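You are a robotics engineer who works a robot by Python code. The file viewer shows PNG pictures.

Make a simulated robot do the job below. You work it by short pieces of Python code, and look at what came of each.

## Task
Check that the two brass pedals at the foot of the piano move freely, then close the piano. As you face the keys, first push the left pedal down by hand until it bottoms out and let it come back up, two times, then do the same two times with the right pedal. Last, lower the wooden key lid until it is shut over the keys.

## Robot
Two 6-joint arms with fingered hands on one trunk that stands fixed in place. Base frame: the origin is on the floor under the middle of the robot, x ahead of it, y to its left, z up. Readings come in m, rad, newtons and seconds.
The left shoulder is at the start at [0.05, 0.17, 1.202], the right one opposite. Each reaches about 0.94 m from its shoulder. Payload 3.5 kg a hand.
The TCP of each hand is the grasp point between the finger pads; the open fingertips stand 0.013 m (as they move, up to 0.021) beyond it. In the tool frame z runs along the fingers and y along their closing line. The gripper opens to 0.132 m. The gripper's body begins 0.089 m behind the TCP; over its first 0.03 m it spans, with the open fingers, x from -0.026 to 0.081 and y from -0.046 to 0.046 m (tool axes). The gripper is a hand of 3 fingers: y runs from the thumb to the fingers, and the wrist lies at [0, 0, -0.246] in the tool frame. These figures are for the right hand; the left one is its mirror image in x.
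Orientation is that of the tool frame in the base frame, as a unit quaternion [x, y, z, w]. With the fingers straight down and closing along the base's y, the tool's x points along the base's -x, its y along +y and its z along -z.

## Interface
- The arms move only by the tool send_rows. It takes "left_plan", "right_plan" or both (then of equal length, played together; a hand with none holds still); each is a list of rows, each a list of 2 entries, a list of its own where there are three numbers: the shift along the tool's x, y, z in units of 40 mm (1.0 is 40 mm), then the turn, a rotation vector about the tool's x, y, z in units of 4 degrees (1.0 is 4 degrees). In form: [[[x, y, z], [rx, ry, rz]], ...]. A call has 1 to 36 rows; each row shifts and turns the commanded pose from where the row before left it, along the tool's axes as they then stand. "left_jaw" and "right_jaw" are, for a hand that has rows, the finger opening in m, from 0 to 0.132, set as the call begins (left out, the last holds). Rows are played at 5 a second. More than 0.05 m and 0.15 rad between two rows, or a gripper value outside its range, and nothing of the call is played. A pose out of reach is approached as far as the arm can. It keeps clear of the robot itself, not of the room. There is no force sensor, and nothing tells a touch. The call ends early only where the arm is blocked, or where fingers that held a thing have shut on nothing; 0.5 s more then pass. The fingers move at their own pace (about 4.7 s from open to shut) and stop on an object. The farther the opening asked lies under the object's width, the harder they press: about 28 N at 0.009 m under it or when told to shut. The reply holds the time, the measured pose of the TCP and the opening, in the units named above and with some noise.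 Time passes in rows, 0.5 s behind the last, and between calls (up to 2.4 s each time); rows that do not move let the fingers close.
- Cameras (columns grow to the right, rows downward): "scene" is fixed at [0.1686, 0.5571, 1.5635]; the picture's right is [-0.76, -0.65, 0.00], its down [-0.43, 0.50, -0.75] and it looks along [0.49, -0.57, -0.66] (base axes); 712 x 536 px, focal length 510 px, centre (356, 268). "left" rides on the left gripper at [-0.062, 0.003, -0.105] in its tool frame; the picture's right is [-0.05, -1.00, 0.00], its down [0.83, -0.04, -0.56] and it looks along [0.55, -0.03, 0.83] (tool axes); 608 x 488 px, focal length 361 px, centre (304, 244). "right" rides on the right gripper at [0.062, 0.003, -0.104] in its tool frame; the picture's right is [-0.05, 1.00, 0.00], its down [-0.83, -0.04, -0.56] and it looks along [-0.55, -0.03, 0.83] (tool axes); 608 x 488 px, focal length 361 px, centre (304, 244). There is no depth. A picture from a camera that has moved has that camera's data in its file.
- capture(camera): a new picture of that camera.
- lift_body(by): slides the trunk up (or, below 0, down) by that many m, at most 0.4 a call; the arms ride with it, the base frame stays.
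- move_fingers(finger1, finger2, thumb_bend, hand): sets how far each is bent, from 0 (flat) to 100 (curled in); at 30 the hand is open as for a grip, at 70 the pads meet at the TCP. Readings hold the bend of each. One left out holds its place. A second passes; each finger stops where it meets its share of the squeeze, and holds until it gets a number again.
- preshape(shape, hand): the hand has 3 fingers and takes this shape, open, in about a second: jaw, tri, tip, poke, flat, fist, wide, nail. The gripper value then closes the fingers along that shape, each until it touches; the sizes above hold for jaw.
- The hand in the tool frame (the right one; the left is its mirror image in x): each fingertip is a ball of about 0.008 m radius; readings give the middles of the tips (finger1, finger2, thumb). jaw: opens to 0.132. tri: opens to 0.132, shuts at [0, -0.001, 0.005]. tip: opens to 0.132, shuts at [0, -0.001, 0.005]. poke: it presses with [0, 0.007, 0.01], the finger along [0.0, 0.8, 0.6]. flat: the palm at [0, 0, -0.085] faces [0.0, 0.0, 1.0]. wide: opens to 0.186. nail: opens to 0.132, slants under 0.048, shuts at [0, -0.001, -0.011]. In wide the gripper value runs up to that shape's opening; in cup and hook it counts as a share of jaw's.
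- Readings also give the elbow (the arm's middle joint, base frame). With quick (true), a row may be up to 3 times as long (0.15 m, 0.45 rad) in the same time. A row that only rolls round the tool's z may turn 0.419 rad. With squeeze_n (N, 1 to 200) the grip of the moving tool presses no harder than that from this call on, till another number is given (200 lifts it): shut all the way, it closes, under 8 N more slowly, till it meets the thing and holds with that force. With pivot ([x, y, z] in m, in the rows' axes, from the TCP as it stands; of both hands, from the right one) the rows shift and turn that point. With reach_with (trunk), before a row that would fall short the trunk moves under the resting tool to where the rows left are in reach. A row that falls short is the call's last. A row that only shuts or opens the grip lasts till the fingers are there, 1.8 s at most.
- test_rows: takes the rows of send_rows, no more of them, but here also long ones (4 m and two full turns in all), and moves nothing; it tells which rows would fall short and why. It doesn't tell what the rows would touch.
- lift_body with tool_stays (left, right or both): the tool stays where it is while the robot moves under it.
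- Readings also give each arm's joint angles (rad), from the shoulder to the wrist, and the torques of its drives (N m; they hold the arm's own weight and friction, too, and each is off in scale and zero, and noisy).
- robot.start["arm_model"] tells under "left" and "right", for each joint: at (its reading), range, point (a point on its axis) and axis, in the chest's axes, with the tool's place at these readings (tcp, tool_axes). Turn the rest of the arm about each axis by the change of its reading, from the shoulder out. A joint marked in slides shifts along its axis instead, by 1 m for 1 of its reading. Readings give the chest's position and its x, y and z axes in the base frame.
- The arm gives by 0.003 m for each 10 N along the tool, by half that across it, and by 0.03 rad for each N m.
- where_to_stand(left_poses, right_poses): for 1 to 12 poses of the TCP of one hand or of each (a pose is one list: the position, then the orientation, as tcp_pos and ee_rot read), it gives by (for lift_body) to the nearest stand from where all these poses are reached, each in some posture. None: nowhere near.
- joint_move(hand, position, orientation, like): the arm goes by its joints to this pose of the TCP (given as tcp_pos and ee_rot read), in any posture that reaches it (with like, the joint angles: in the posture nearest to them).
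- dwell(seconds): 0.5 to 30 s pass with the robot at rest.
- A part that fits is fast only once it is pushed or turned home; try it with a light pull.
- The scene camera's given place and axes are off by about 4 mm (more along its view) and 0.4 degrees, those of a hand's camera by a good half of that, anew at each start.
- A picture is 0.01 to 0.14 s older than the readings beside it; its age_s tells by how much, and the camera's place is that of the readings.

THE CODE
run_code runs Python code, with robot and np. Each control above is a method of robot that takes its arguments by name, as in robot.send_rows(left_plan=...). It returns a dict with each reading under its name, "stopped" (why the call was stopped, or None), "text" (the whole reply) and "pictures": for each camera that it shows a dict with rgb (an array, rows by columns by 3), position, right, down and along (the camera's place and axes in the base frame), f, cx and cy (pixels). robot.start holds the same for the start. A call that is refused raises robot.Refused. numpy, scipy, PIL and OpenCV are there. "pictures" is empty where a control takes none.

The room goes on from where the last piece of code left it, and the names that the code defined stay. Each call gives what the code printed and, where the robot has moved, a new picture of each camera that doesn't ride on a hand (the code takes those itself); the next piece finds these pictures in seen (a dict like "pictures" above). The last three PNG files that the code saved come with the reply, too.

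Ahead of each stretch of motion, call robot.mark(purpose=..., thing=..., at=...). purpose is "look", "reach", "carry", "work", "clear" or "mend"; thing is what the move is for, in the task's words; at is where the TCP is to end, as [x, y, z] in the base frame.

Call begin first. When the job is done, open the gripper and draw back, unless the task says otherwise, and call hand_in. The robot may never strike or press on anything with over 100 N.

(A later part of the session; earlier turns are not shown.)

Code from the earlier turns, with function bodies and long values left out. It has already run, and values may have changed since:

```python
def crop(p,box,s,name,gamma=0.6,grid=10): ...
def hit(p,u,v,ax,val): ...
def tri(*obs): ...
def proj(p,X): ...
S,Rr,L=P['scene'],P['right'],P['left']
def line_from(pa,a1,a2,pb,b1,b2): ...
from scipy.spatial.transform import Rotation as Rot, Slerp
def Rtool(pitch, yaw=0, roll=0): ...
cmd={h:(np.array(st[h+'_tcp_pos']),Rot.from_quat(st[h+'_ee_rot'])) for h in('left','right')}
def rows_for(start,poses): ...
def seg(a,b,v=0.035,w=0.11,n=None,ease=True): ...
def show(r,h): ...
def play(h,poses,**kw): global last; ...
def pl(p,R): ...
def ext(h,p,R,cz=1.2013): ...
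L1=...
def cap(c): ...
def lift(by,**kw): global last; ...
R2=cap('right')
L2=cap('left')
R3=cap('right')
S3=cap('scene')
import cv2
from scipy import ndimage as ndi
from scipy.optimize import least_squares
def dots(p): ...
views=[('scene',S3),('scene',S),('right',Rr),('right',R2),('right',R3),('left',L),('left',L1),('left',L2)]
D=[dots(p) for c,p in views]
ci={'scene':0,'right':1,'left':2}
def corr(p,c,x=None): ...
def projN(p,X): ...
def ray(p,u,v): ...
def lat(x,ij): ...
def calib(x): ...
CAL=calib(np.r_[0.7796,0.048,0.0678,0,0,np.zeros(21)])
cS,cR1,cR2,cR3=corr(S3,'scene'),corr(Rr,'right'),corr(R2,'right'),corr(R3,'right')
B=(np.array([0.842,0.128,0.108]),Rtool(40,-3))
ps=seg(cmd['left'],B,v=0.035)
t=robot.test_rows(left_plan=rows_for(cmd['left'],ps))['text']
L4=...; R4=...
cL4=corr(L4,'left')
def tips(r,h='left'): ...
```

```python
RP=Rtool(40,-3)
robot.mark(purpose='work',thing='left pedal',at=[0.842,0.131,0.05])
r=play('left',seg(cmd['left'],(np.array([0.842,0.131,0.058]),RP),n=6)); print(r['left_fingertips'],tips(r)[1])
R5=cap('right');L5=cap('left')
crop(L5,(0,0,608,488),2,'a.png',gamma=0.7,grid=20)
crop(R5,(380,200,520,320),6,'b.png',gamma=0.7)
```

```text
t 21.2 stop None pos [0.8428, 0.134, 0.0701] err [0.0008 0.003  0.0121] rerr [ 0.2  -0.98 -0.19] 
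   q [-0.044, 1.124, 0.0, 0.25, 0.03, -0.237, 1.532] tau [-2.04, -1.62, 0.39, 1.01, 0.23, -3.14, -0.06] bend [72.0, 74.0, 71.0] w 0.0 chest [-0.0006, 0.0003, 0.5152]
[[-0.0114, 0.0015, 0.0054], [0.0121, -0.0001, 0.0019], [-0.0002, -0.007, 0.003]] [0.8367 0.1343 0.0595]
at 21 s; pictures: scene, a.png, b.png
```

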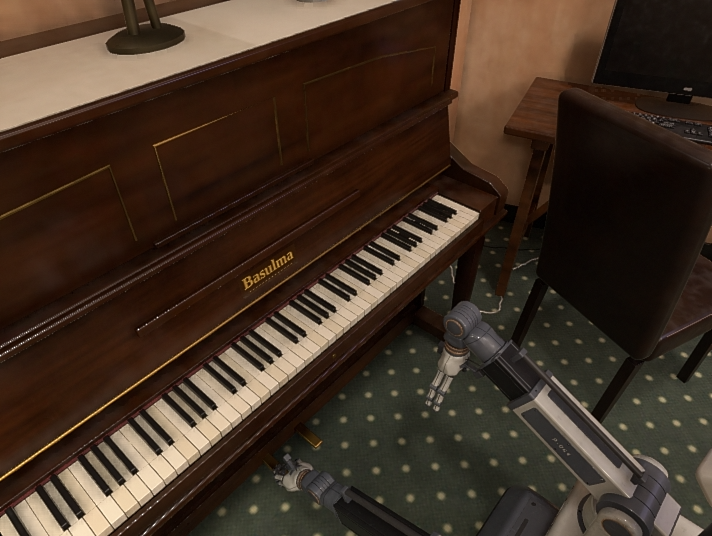

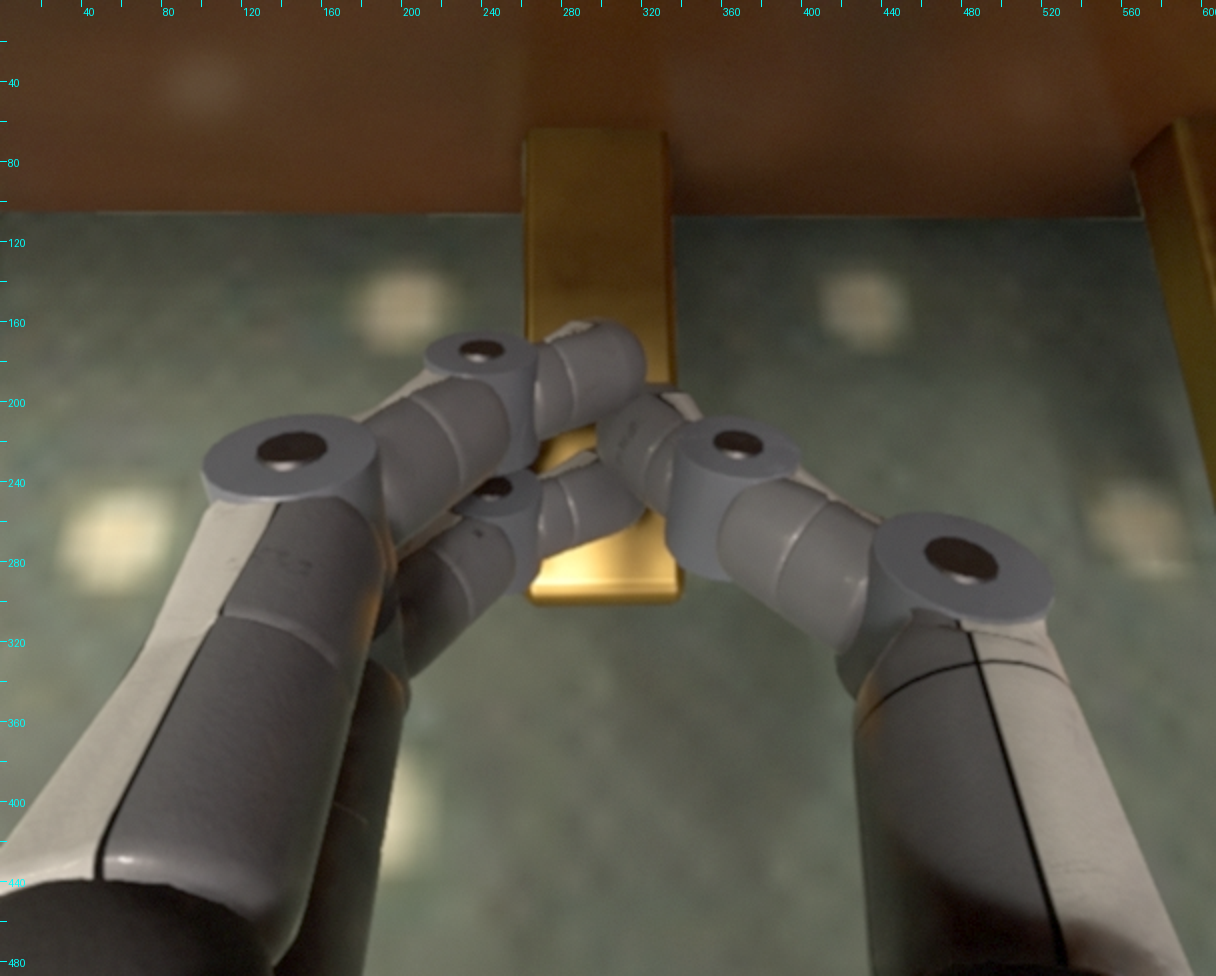

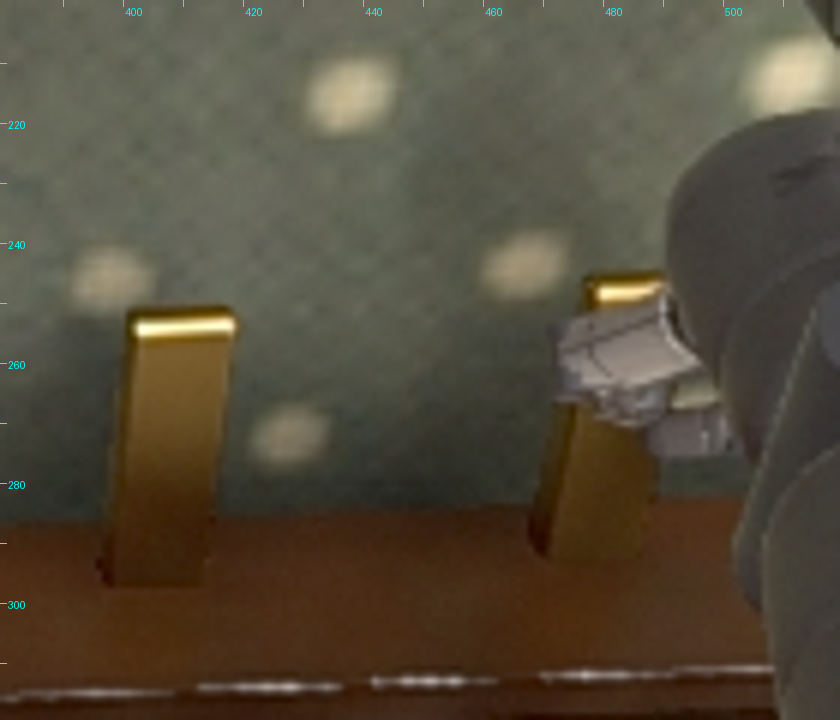

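```python
def force(r): 
    t=r['left_joint torques'];return round((15.6-t[1])/0.79,1),round((0.67-t[5])/0.186,1)
log=[]
for z in (0.046,0.036):
    z0=tips(last)[1][2]
    r=play('left',seg(cmd['left'],(np.array([0.843,0.131,z]),RP),n=2)); print('  ->',tips(r)[1],force(r),r['left_fingertips'][1])
    log.append((cap('right'),cap('left')))
    if r['stopped'] or max(force(r))>45: break
crop(log[-1][1],(0,0,608,488),2,'a.png',gamma=0.7,grid=20)
crop(log[0][0],(380,200,520,320),6,'b.png',gamma=0.7)
crop(log[-1][0],(380,200,520,320),6,'c.png',gamma=0.7)
```

```text
t 22.1 stop None pos [0.8453, 0.1353, 0.0616] err [0.0023 0.0043 0.0156] rerr [ 0.09 -0.98 -0.23] 
   q [-0.042, 1.112, 0.0, 0.255, 0.033, -0.225, 1.529] tau [-4.19, -6.9, 0.37, 5.04, 0.2, -4.1, 0.02] bend [72.0, 74.0, 71.0] w 0.0 chest [-0.0008, 0.0002, 0.5152]
  -> [0.8391 0.1357 0.0513] (28.5, 25.6) [0.0119, 0.0, 0.0016]
t 22.8 stop None pos [0.8463, 0.1342, 0.0579] err [0.0033 0.0032 0.0219] rerr [ 0.14 -1.24 -0.08] 
   q [-0.042, 1.105, 0.0, 0.257, 0.033, -0.211, 1.527] tau [-5.58, -13.12, 0.36, 8.37, 0.35, -5.93, 0.0] bend [72.0, 74.0, 69.0] w 0.0 chest [-0.0011, 0.0002, 0.5153]
  -> [0.8401 0.1346 0.0476] (36.4, 35.5) [0.0119, 0.0, 0.0016]
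at 23 s; pictures: scene, a.png, b.png, c.png
```

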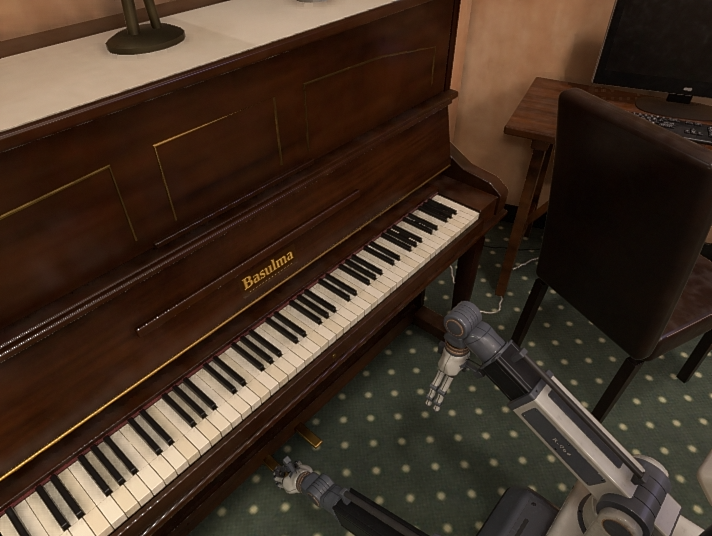

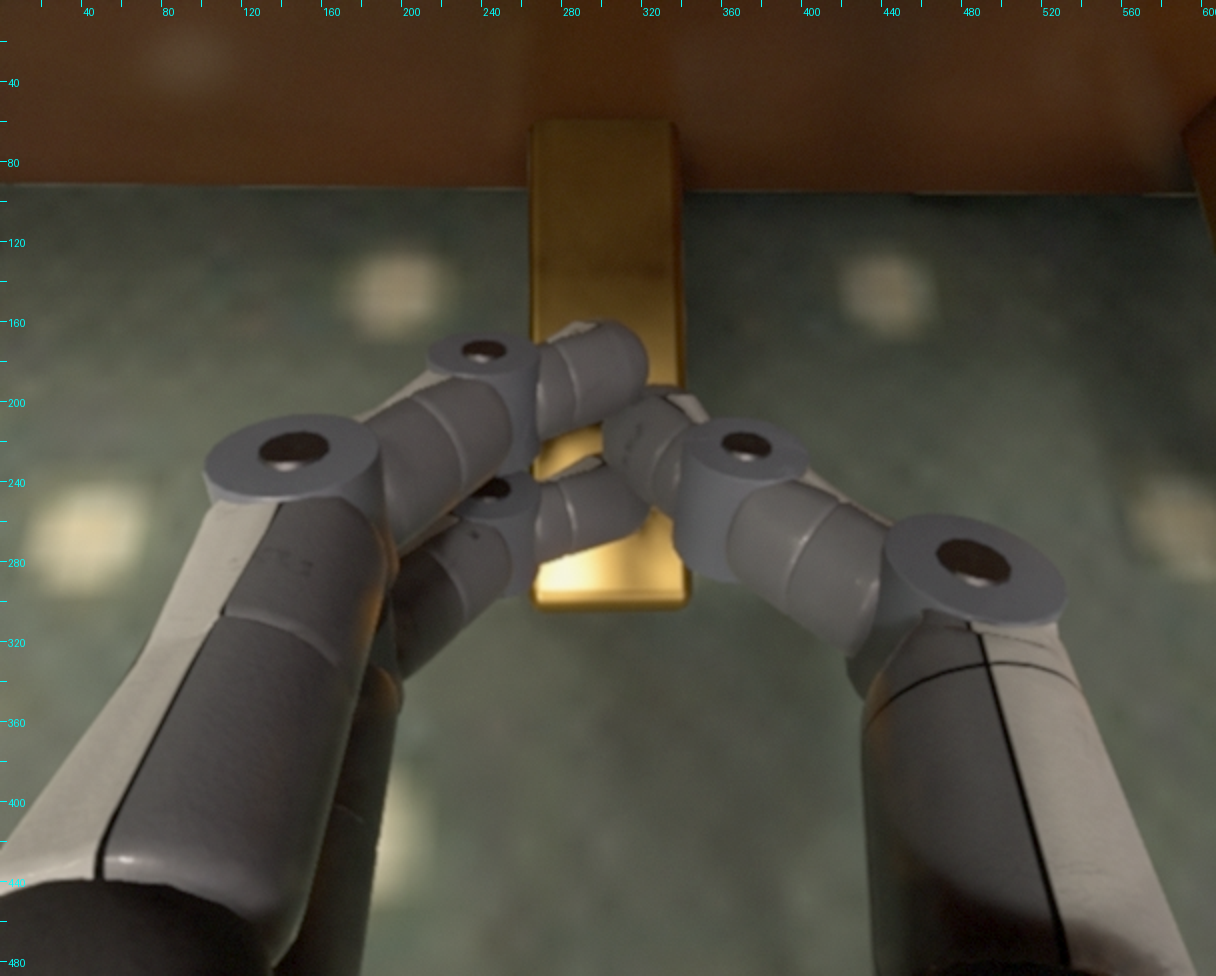

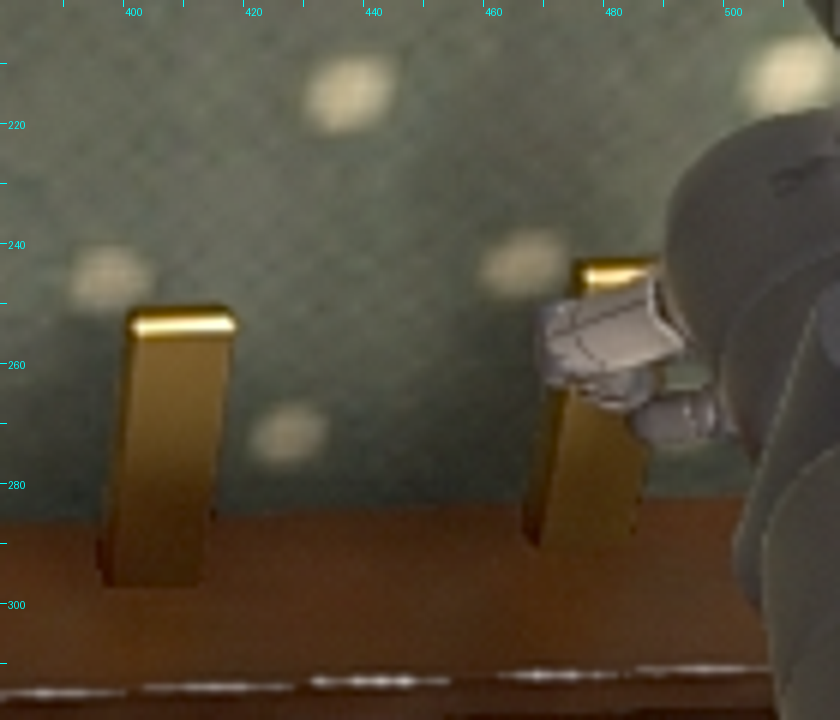

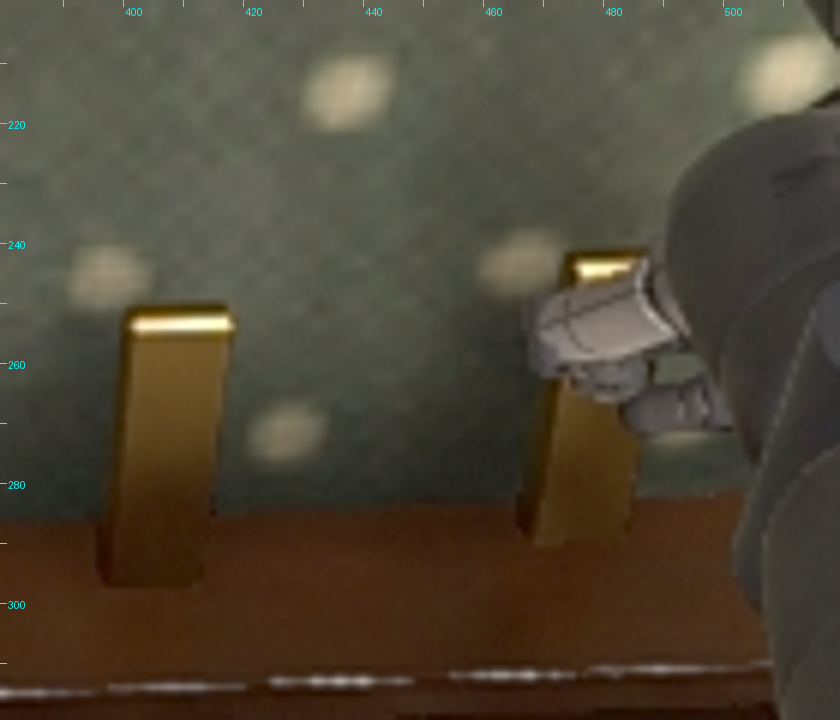

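```python
r=play('left',seg(cmd['left'],(np.array([0.843,0.131,0.029]),RP),n=1)); print('  ->',tips(r)[1],force(r),r['left_fingertips'][1])
log.append((cap('right'),cap('left')))
def edge_v(p,u0,u1,v0=232,v1=258):
    im=p['rgb'].astype(float)[v0:v1,u0:u1].mean(1);s=(im[:,0]-im[:,2])/(im.sum(1)+1)
    i=np.argmax(s>0.25);return round(v0+i-1+(0.25-s[i-1])/(s[i]-s[i-1]),2)
for p in [R3,R4,R5]+[a for a,b in log]: a,b=edge_v(p,480,486),edge_v(p,404,414);print(a,b,round(a-b,2))
crop(log[-1][1],(0,0,608,488),2,'a.png',gamma=0.7,grid=20)
crop(log[-1][0],(380,200,520,320),6,'c.png',gamma=0.7)
```

```text
t 23.7 stop None pos [0.8477, 0.1366, 0.0566] err [0.0047 0.0056 0.0276] rerr [ 0.14 -1.6   0.17] 
   q [-0.042, 1.101, 0.0, 0.26, 0.028, -0.204, 1.534] tau [-8.56, -21.22, 0.37, 12.56, 0.5, -7.85, -0.09] bend [72.0, 75.0, 69.0] w 0.0011 chest [-0.0008, 0.0, 0.5144]
  -> [0.8395 0.1364 0.0482] (46.6, 45.8) [0.0117, -0.0006, -0.0012]
247.98 250.76 -2.78
248.02 250.83 -2.81
244.73 250.42 -5.69
242.18 250.21 -8.03
240.81 250.1 -9.29
240.55 250.04 -9.49
at 24 s; pictures: scene, a.png, c.png
```

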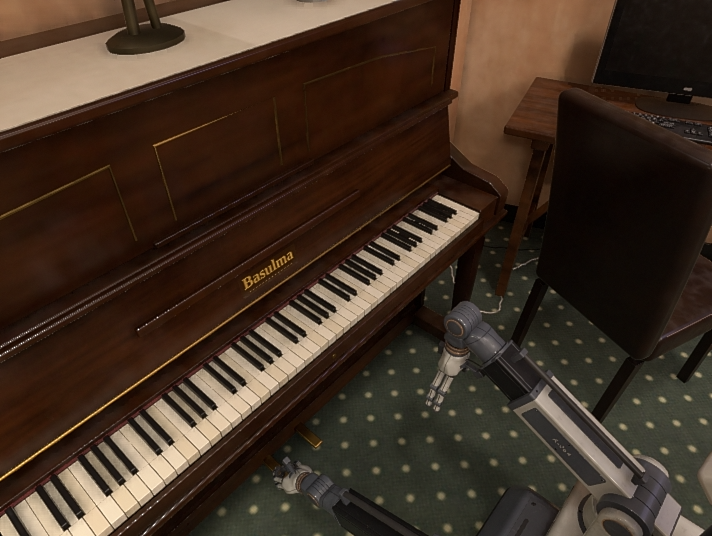

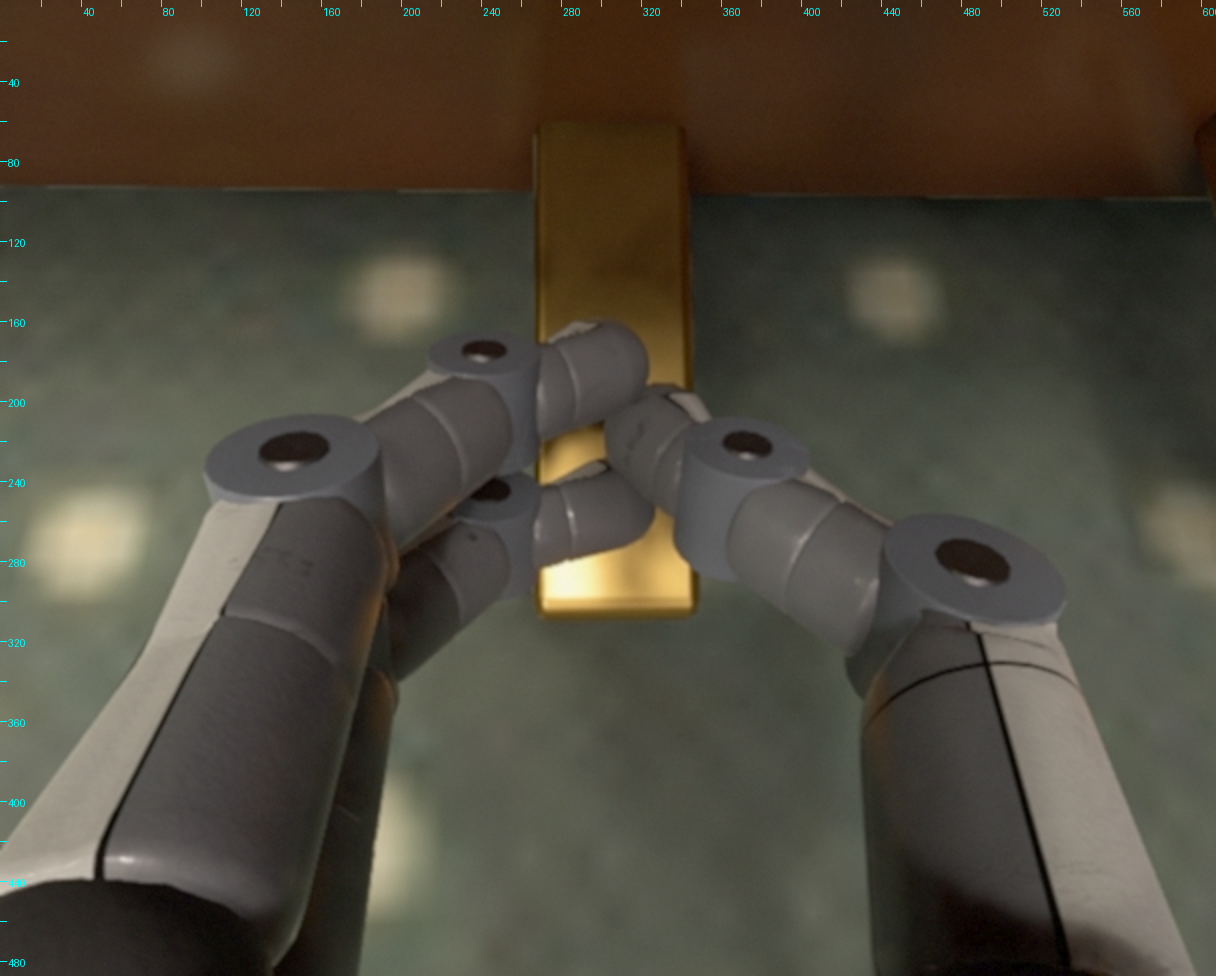

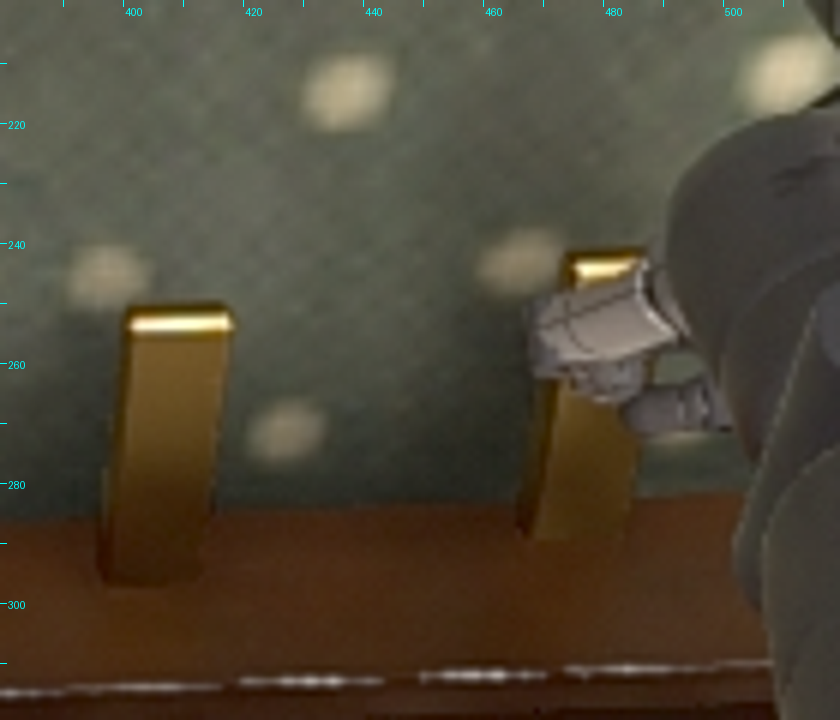

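```python
def pedals():
    p=cap('right');a,b=edge_v(p,480,486),edge_v(p,404,414);print('  pedal edges',a,b,round(a-b,2));return p,a,b
robot.mark(purpose='work',thing='left pedal',at=[0.842,0.13,0.095])
r=play('left',seg(cmd['left'],(np.array([0.842,0.130,0.095]),RP),n=6)); print('  ->',tips(r)[1],force(r),r['left_fingertips'])
p,a,b=pedals(); crop(p,(380,200,520,320),5,'b.png',gamma=0.7)
if abs(a-b+2.8)<0.4:
    robot.mark(purpose='work',thing='left pedal',at=[0.843,0.13,0.057])
    r=play('left',seg(cmd['left'],(np.array([0.843,0.130,0.031]),RP),n=8)); print('  ->',tips(r)[1],force(r),r['left_fingertips'])
    p,a,b=pedals(); crop(p,(380,200,520,320),5,'c.png',gamma=0.7)
    crop(cap('left'),(0,0,608,488),1,'a.png',gamma=0.7,grid=20)
```

```text
t 25.4 stop None pos [0.8429, 0.1308, 0.0958] err [0.0009 0.0008 0.0008] rerr [ 0.23 -0.06  0.07] 
   q [-0.049, 1.164, 0.0, 0.239, 0.003, -0.288, 1.564] tau [0.34, 15.02, 0.41, -9.23, 0.12, 0.71, -0.08] bend [72.0, 72.0, 71.0] w 0.0002 chest [0.0003, 0.0006, 0.5146]
  -> [0.8393 0.1336 0.0825] (0.7, -0.2) [[-0.0114, 0.0015, 0.0054], [0.0126, 0.0026, 0.0057], [-0.0001, -0.0072, 0.0027]]
  pedal edges 247.72 250.63 -2.91
t 27.3 stop None pos [0.8471, 0.1342, 0.0591] err [0.0041 0.0042 0.0281] rerr [ 0.18 -1.85  0.07] 
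   q [-0.044, 1.101, 0.0, 0.258, 0.009, -0.199, 1.557] tau [-6.41, -21.88, 0.34, 8.65, 0.49, -8.04, -0.07] bend [72.0, 75.0, 71.0] w 0.0002 chest [-0.0023, 0.0005, 0.5156]
  -> [0.8391 0.1341 0.0497] (47.4, 46.8) [[-0.0114, 0.0015, 0.0054], [0.0123, -0.0006, -0.0005], [0.0003, -0.0073, 0.0021]]
  pedal edges 240.57 250.03 -9.46
at 27 s; pictures: scene, b.png, c.png, a.png
```

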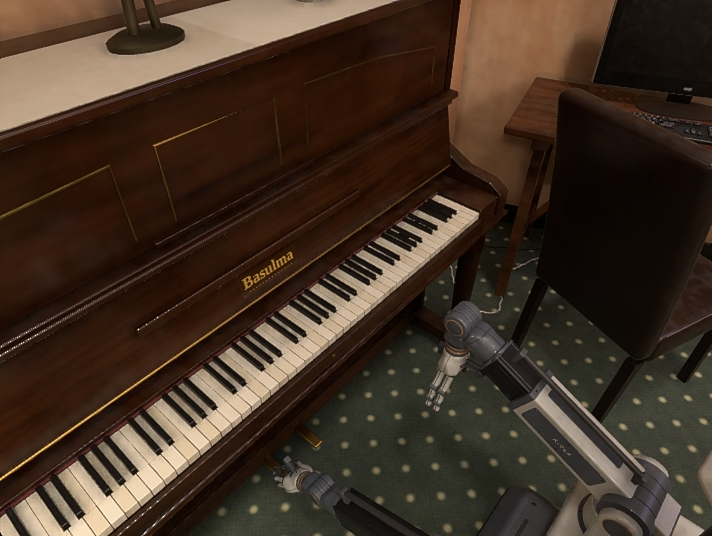

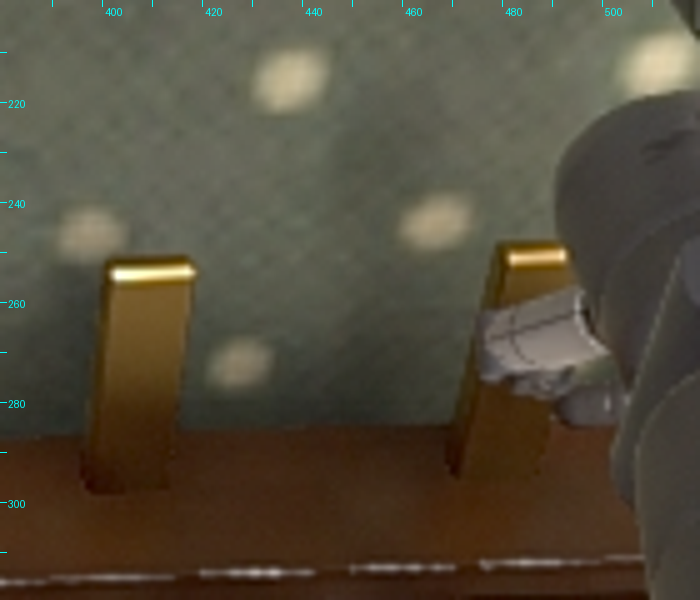

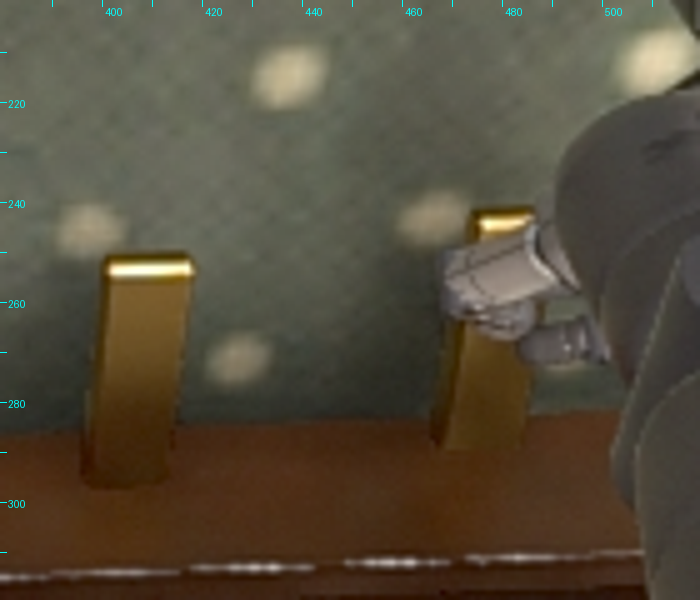

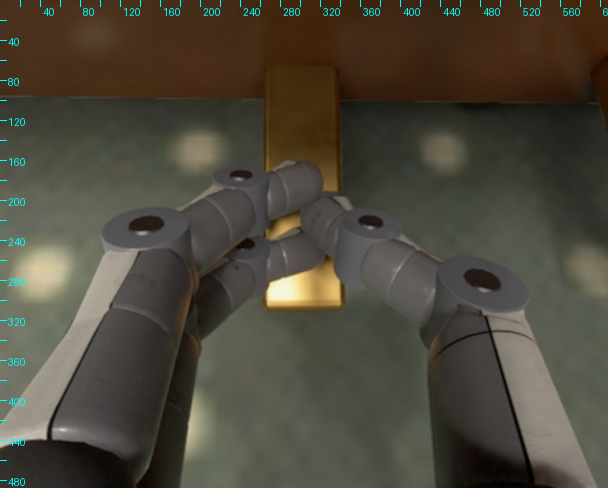

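```python
RQ=Rtool(37,-13)
cz=0.5145
for x in (0.834,0.838,0.842):
    print(x,[ext('left',[x,-0.011,z],RQ,cz)[0] for z in (0.05,0.03,0.02)])
up=(np.array([0.842,0.129,0.098]),RP);C=(np.array([0.839,-0.011,0.097]),RQ)
ps=seg(cmd['left'],up,n=6)
s2=seg(up,C,n=6)
ps+=[(p+[0,0,0.012*np.sin(np.pi*(i+1)/6)],R) for i,(p,R) in enumerate(s2)]
t=robot.test_rows(left_plan=rows_for(cmd['left'],ps+seg(C,(np.array([0.837,-0.011,0.030]),RQ),n=8)))['text'];print(t)
if t.startswith('every'):
    robot.mark(purpose='reach',thing='right pedal',at=list(C[0]))
    r=play('left',ps); print('  ->',tips(r)[1],force(r),r['left_fingertips'])
    p,a,b=pedals(); crop(p,(380,200,520,320),5,'c.png',gamma=0.7)
    L6=cap('left');crop(L6,(0,0,608,488),2,'a.png',gamma=0.7,grid=20)
```

```text
0.834 [np.float64(0.266), np.float64(0.2755), np.float64(0.2804)]
0.838 [np.float64(0.2695), np.float64(0.2789), np.float64(0.2838)]
0.842 [np.float64(0.273), np.float64(0.2823), np.float64(0.2872)]
every row is in reach
left fingertips at the last pose, as now bent (base frame): [[0.849, -0.011, 0.036], [0.831, -0.009, 0.02], [0.838, -0.018, 0.028]]
t 30.1 stop None pos [0.8418, -0.0108, 0.096] err [ 0.0028  0.0002 -0.001 ] rerr [ 0.43 -0.13  0.01] 
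   q [-0.227, 1.157, 0.0, 0.251, -0.028, -0.232, 1.592] tau [-0.16, 14.52, 0.43, -9.66, 0.12, 0.84, -0.08] bend [72.0, 72.0, 70.0] w 0.0002 chest [-0.0005, 0.0005, 0.5151]
  -> [ 0.8385 -0.0075  0.0838] (1.4, -0.9) [[-0.0114, 0.0015, 0.0054], [0.0121, 0.0024, 0.0042], [-0.0002, -0.0068, 0.0037]]
  pedal edges 232.56 251.84 -19.28
at 30 s; pictures: scene, c.png, a.png
```

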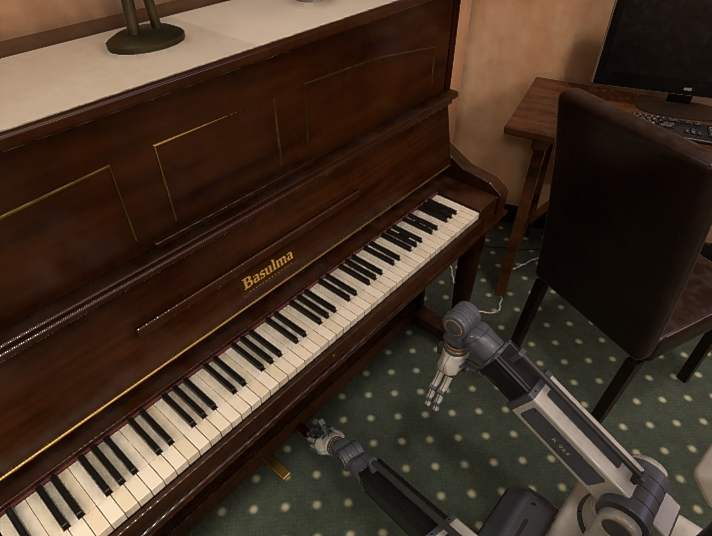

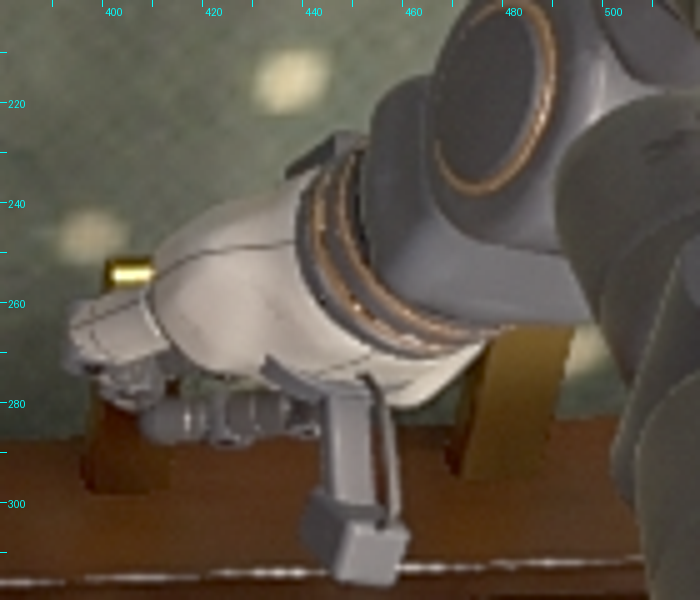

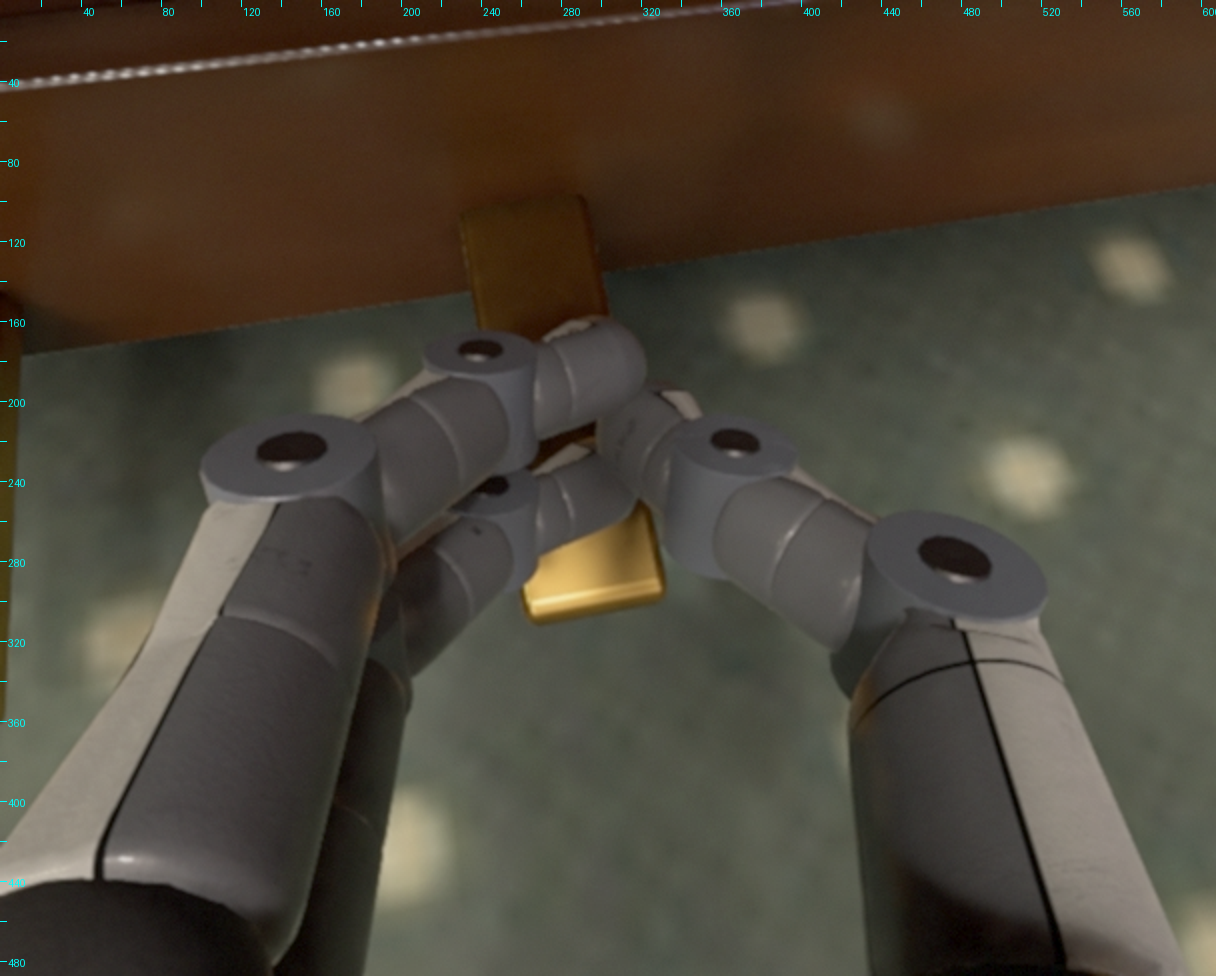

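```python
c6=corr(L6,'left');print(hit(c6,262,311,2,0.058),hit(c6,333,299,2,0.058))
def rped():
    p=cap('right');b=edge_v(p,401,405);print('  right pedal edge',b);return p,b
print(edge_v(R3,402,406),edge_v(R3,401,405))
robot.mark(purpose='work',thing='right pedal',at=[0.84,-0.009,0.057])
r=play('left',seg(cmd['left'],(np.array([0.837,-0.010,0.030]),RQ),n=8)); print('  ->',tips(r)[1],force(r),r['left_fingertips'])
p,b=rped(); R7=p; crop(p,(380,200,520,320),6,'c.png',gamma=0.7)
L7=cap('left');crop(L7,(0,0,608,488),2,'a.png',gamma=0.7,grid=20)
```

```text
[0.8215 0.009  0.058 ] [ 0.8206 -0.021   0.058 ]
250.93 251.11
t 32.1 stop None pos [0.8426, -0.0071, 0.0575] err [0.0056 0.0029 0.0275] rerr [-0.04 -2.03  0.26] 
   q [-0.222, 1.091, 0.0, 0.269, -0.03, -0.134, 1.593] tau [-5.77, -26.8, 0.37, 7.39, 0.22, -9.44, -0.04] bend [72.0, 74.0, 70.0] w 0.0002 chest [-0.0031, 0.0001, 0.5148]
  -> [ 0.8371 -0.0058  0.0473] (53.7, 54.4) [[-0.0114, 0.0015, 0.0054], [0.0116, 0.0, 0.0012], [-0.0002, -0.0068, 0.0037]]
  right pedal edge 210.31
at 32 s; pictures: scene, c.png, a.png
```

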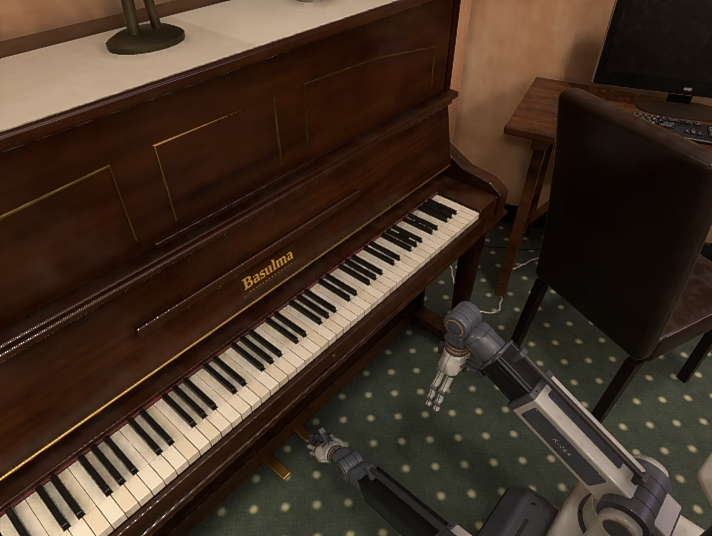

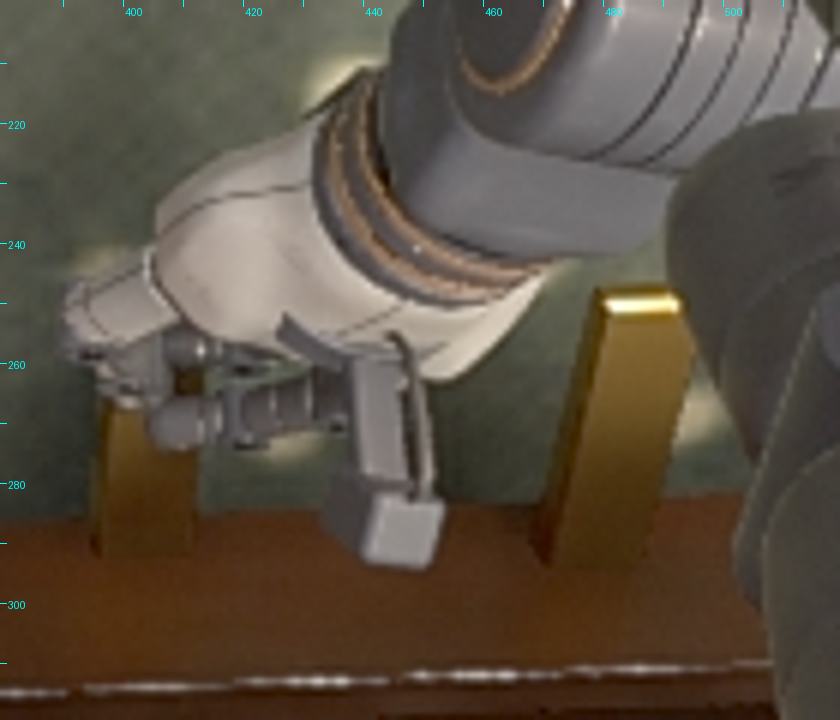

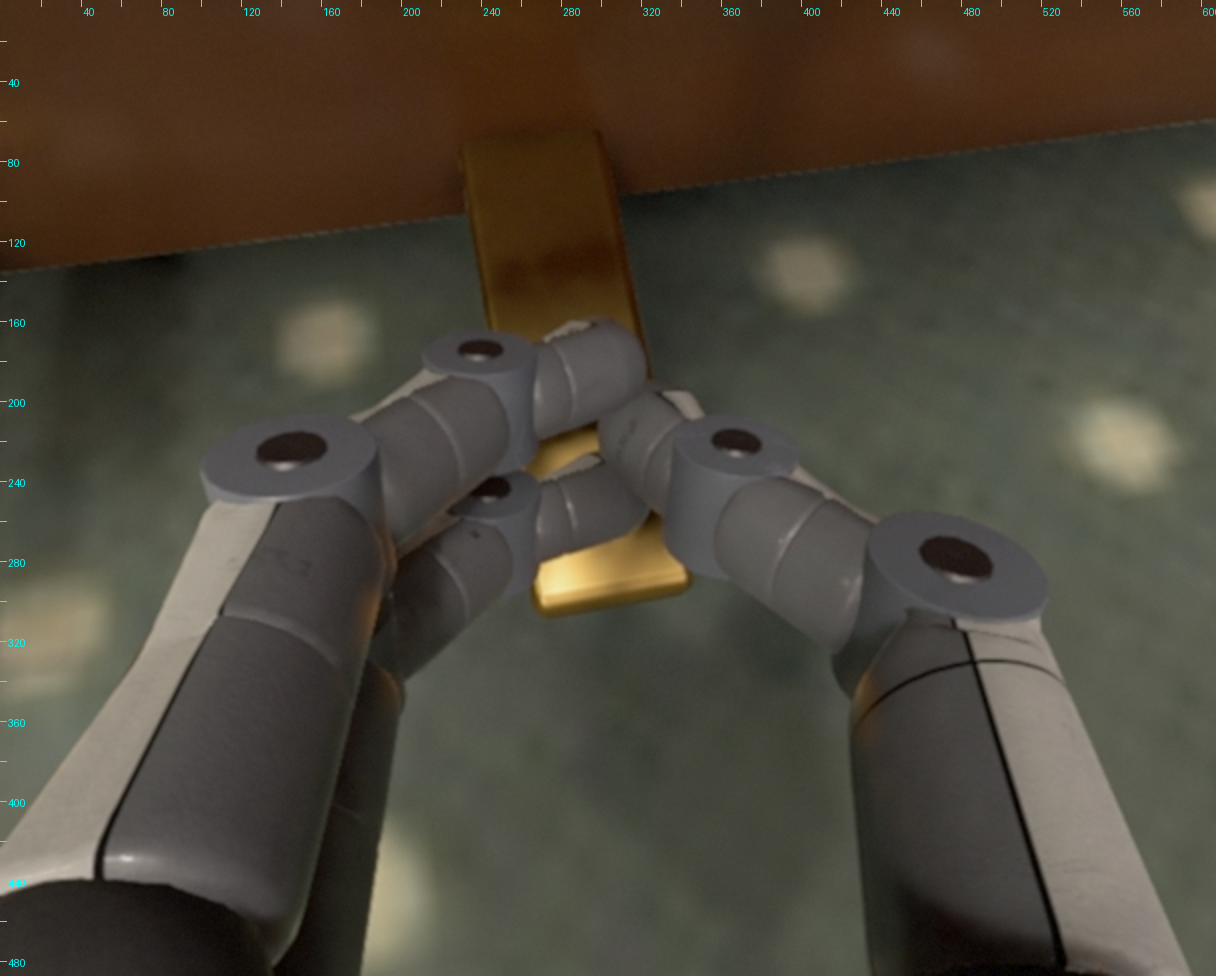

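```python
robot.mark(purpose='work',thing='right pedal',at=[0.839,-0.01,0.095])
r=play('left',seg(cmd['left'],(np.array([0.839,-0.010,0.095]),RQ),n=6)); print('  ->',tips(r)[1],force(r),r['left_fingertips'])
p,b=rped(); R8=p; crop(p,(380,230,460,310),7,'b.png',gamma=0.7)
if abs(b-251.1)<0.8:
    robot.mark(purpose='work',thing='right pedal',at=[0.84,-0.009,0.057])
    r=play('left',seg(cmd['left'],(np.array([0.837,-0.010,0.033]),RQ),n=8)); print('  ->',tips(r)[1],force(r),r['left_fingertips'])
    R9=cap('right');L9=cap('left')
    crop(np.hstack([R7['rgb'][230:320,380:500],R9['rgb'][230:320,380:500]]),(0,0,240,90),6,'c.png',gamma=0.7)
    crop(L9,(0,0,608,488),2,'a.png',gamma=0.7,grid=20)
```

```text
t 33.8 stop None pos [0.8407, -0.0081, 0.0941] err [ 0.0017  0.0019 -0.0009] rerr [0.45 0.02 0.01] 
   q [-0.223, 1.155, 0.0, 0.251, -0.01, -0.23, 1.574] tau [0.47, 15.09, 0.4, -9.13, 0.11, 0.71, -0.07] bend [72.0, 73.0, 71.0] w 0.0002 chest [0.0009, -0.0, 0.5158]
  -> [ 0.8375 -0.0055  0.0825] (0.6, -0.2) [[-0.0114, 0.0015, 0.0054], [0.0115, 0.0017, 0.0041], [0.0007, -0.007, 0.0023]]
  right pedal edge 251.09
t 35.6 stop None pos [0.8435, -0.0072, 0.0583] err [0.0065 0.0028 0.0253] rerr [-0.23 -1.86  0.16] 
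   q [-0.22, 1.093, 0.0, 0.269, -0.002, -0.136, 1.567] tau [-5.76, -21.91, 0.35, 7.09, 0.22, -8.24, -0.02] bend [72.0, 74.0, 70.0] w 0.0002 chest [-0.0012, -0.0008, 0.5151]
  -> [ 0.8376 -0.0056  0.0483] (47.5, 47.9) [[-0.0121, 0.0032, 0.005], [0.0117, 0.0002, 0.0008], [-0.0004, -0.0077, 0.0035]]
at 36 s; pictures: scene, b.png, c.png, a.png
```

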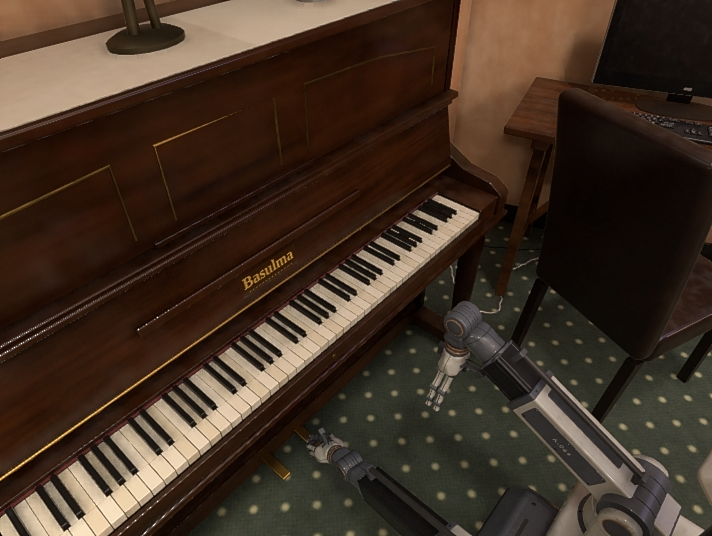

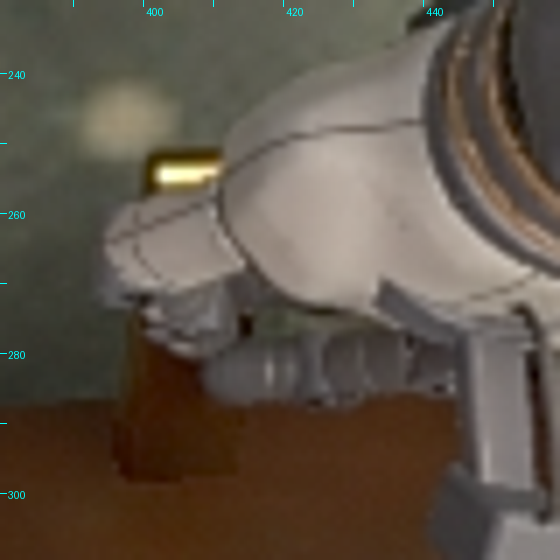

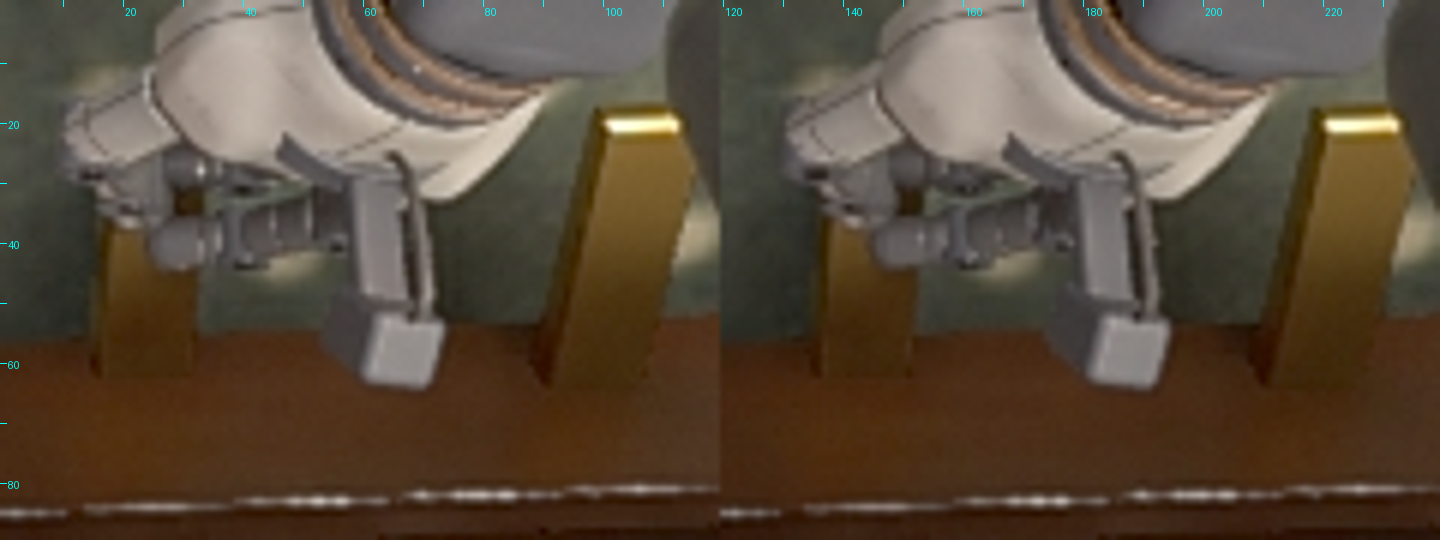

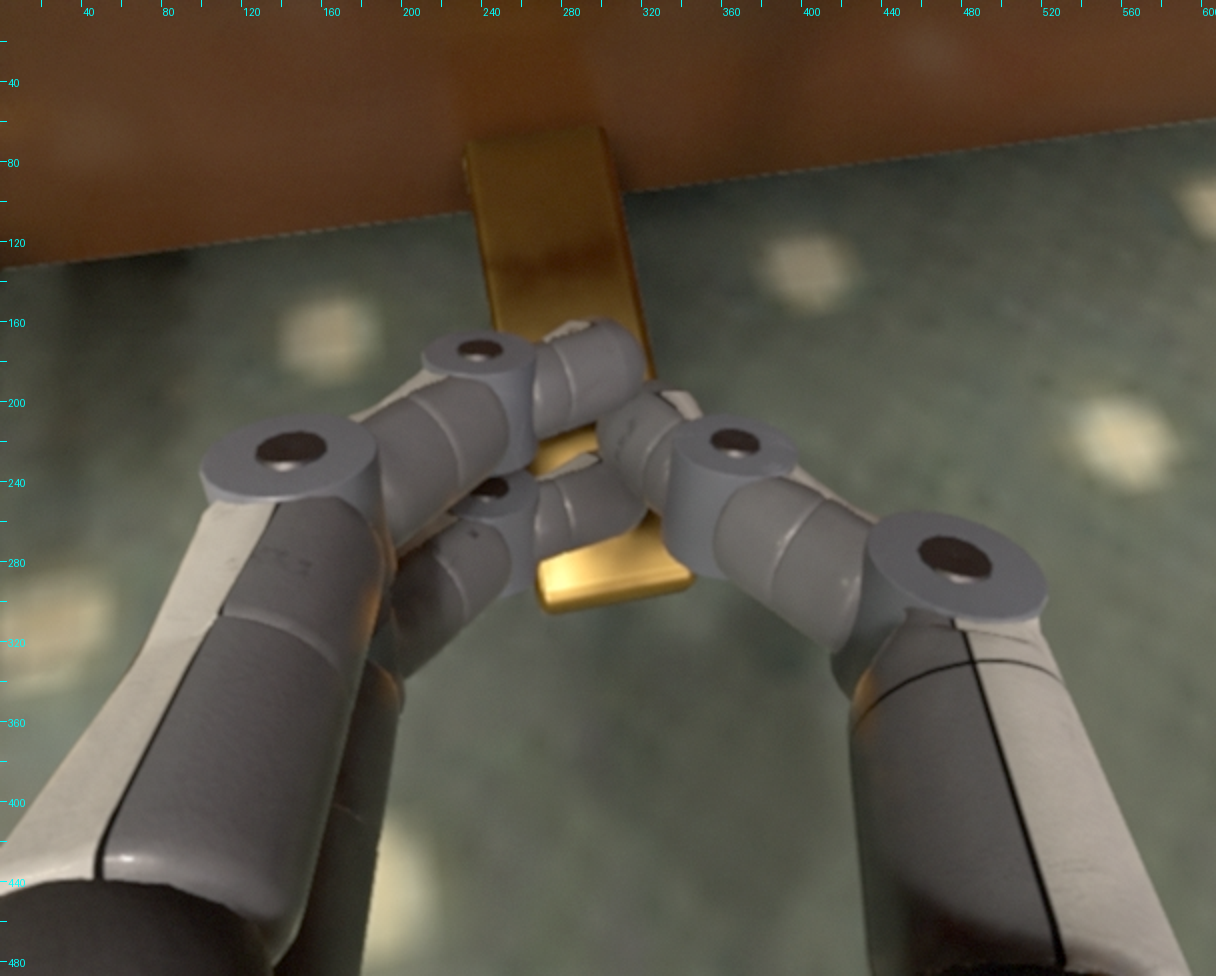

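```python
print('hinge',line_from(cR1,(116,289),(502,274),cR2,(146,463),(486,454.5)))
print('key front top',line_from(cR1,(100,193),(505,172),cR2,(110,318),(505,303)))
print('key back',line_from(cR1,(125,262),(490,247.5),cR2,(140,405.5),(500,395.5)))
print('bed hl',line_from(cR1,(330,156),(520,147.5),cR2,(115,260),(490,247)))
print('slip hl',line_from(cR1,(330,169),(497,161),cR2,(115,294),(500,278.5)))
print('keyhole',tri((cS,333.5,355),(cR1,456.5,156.3)))
print('a',tri((cS,292.5,256),(cR1,422,296)))
print('ledge right end',tri((cS,358,189.5),(cR1,281,333)))
print('key corner',tri((cS,479,212),(cR1,82,194)))
print('block corner',tri((cS,497,196),(cR1,22,196)))
print('panel line ends',tri((cS,282,164.5),(cR1,420.5,433)),tri((cS,308,149),(cR1,358,435)))
print('panel ledge',tri((cS,311,156),(cR1,354,417)))
crop(S3,(410,70,480,180),10,'a.png',gamma=0.5)
crop(Rr,(260,310,440,450),7,'b.png',gamma=0.6)
crop(S3,(130,130,380,290),5,'c.png',gamma=0.5)
```

```text
normals [ 0.7666 -0.0071  0.6421] [ 0.4265 -0.0023  0.9045]
hinge [[ 0.8321 -0.3     0.7947]
 [ 0.8356  0.      0.7938]
 [ 0.8391  0.3     0.793 ]]
  normals [ 0.9113 -0.0037  0.4117] [ 0.7136 -0.0048  0.7006]
key front top [[ 0.6758 -0.3     0.7368]
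 [ 0.6763  0.      0.7383]
 [ 0.6768  0.3     0.7398]]
  normals [ 0.8118 -0.0088  0.5838] [ 0.5373 -0.0053  0.8434]
key back [[ 0.8156 -0.3     0.7392]
 [ 0.8191  0.      0.7388]
 [ 0.8226  0.3     0.7385]]
  normals [ 0.9368 -0.0137  0.3496] [ 0.8136 -0.014   0.5812]
bed hl [[ 0.6584 -0.3     0.6676]
 [ 0.6619  0.      0.6699]
 [ 0.6654  0.3     0.6721]]
  normals [ 0.9243 -0.0093  0.3817] [ 0.7579 -0.005   0.6523]
slip hl [[ 0.6619 -0.3     0.7184]
 [ 0.6658  0.      0.7161]
 [ 0.6698  0.3     0.7139]]
keyhole (array([0.6618, 0.0605, 0.6993]), [0.0, 0.0])
a (array([ 0.8424, -0.0095,  0.8338]), [0.0005, 0.0005])
ledge right end (array([ 0.8426, -0.2347,  0.8981]), [0.0007, 0.0007])
key corner (array([ 0.6707, -0.5497,  0.7411]), [0.0021, 0.0021])
block corner (array([ 0.6652, -0.6398,  0.7503]), [0.0014, 0.0014])
panel line ends (array([ 0.8981, -0.0559,  1.0238]), [0.0002, 0.0002]) (array([ 0.8993, -0.135 ,  1.0249]), [0.0013, 0.0013])
panel ledge (array([ 0.8939, -0.1381,  1.0063]), [0.0033, 0.0033])
at 36 s; pictures: a.png, b.png, c.png
```

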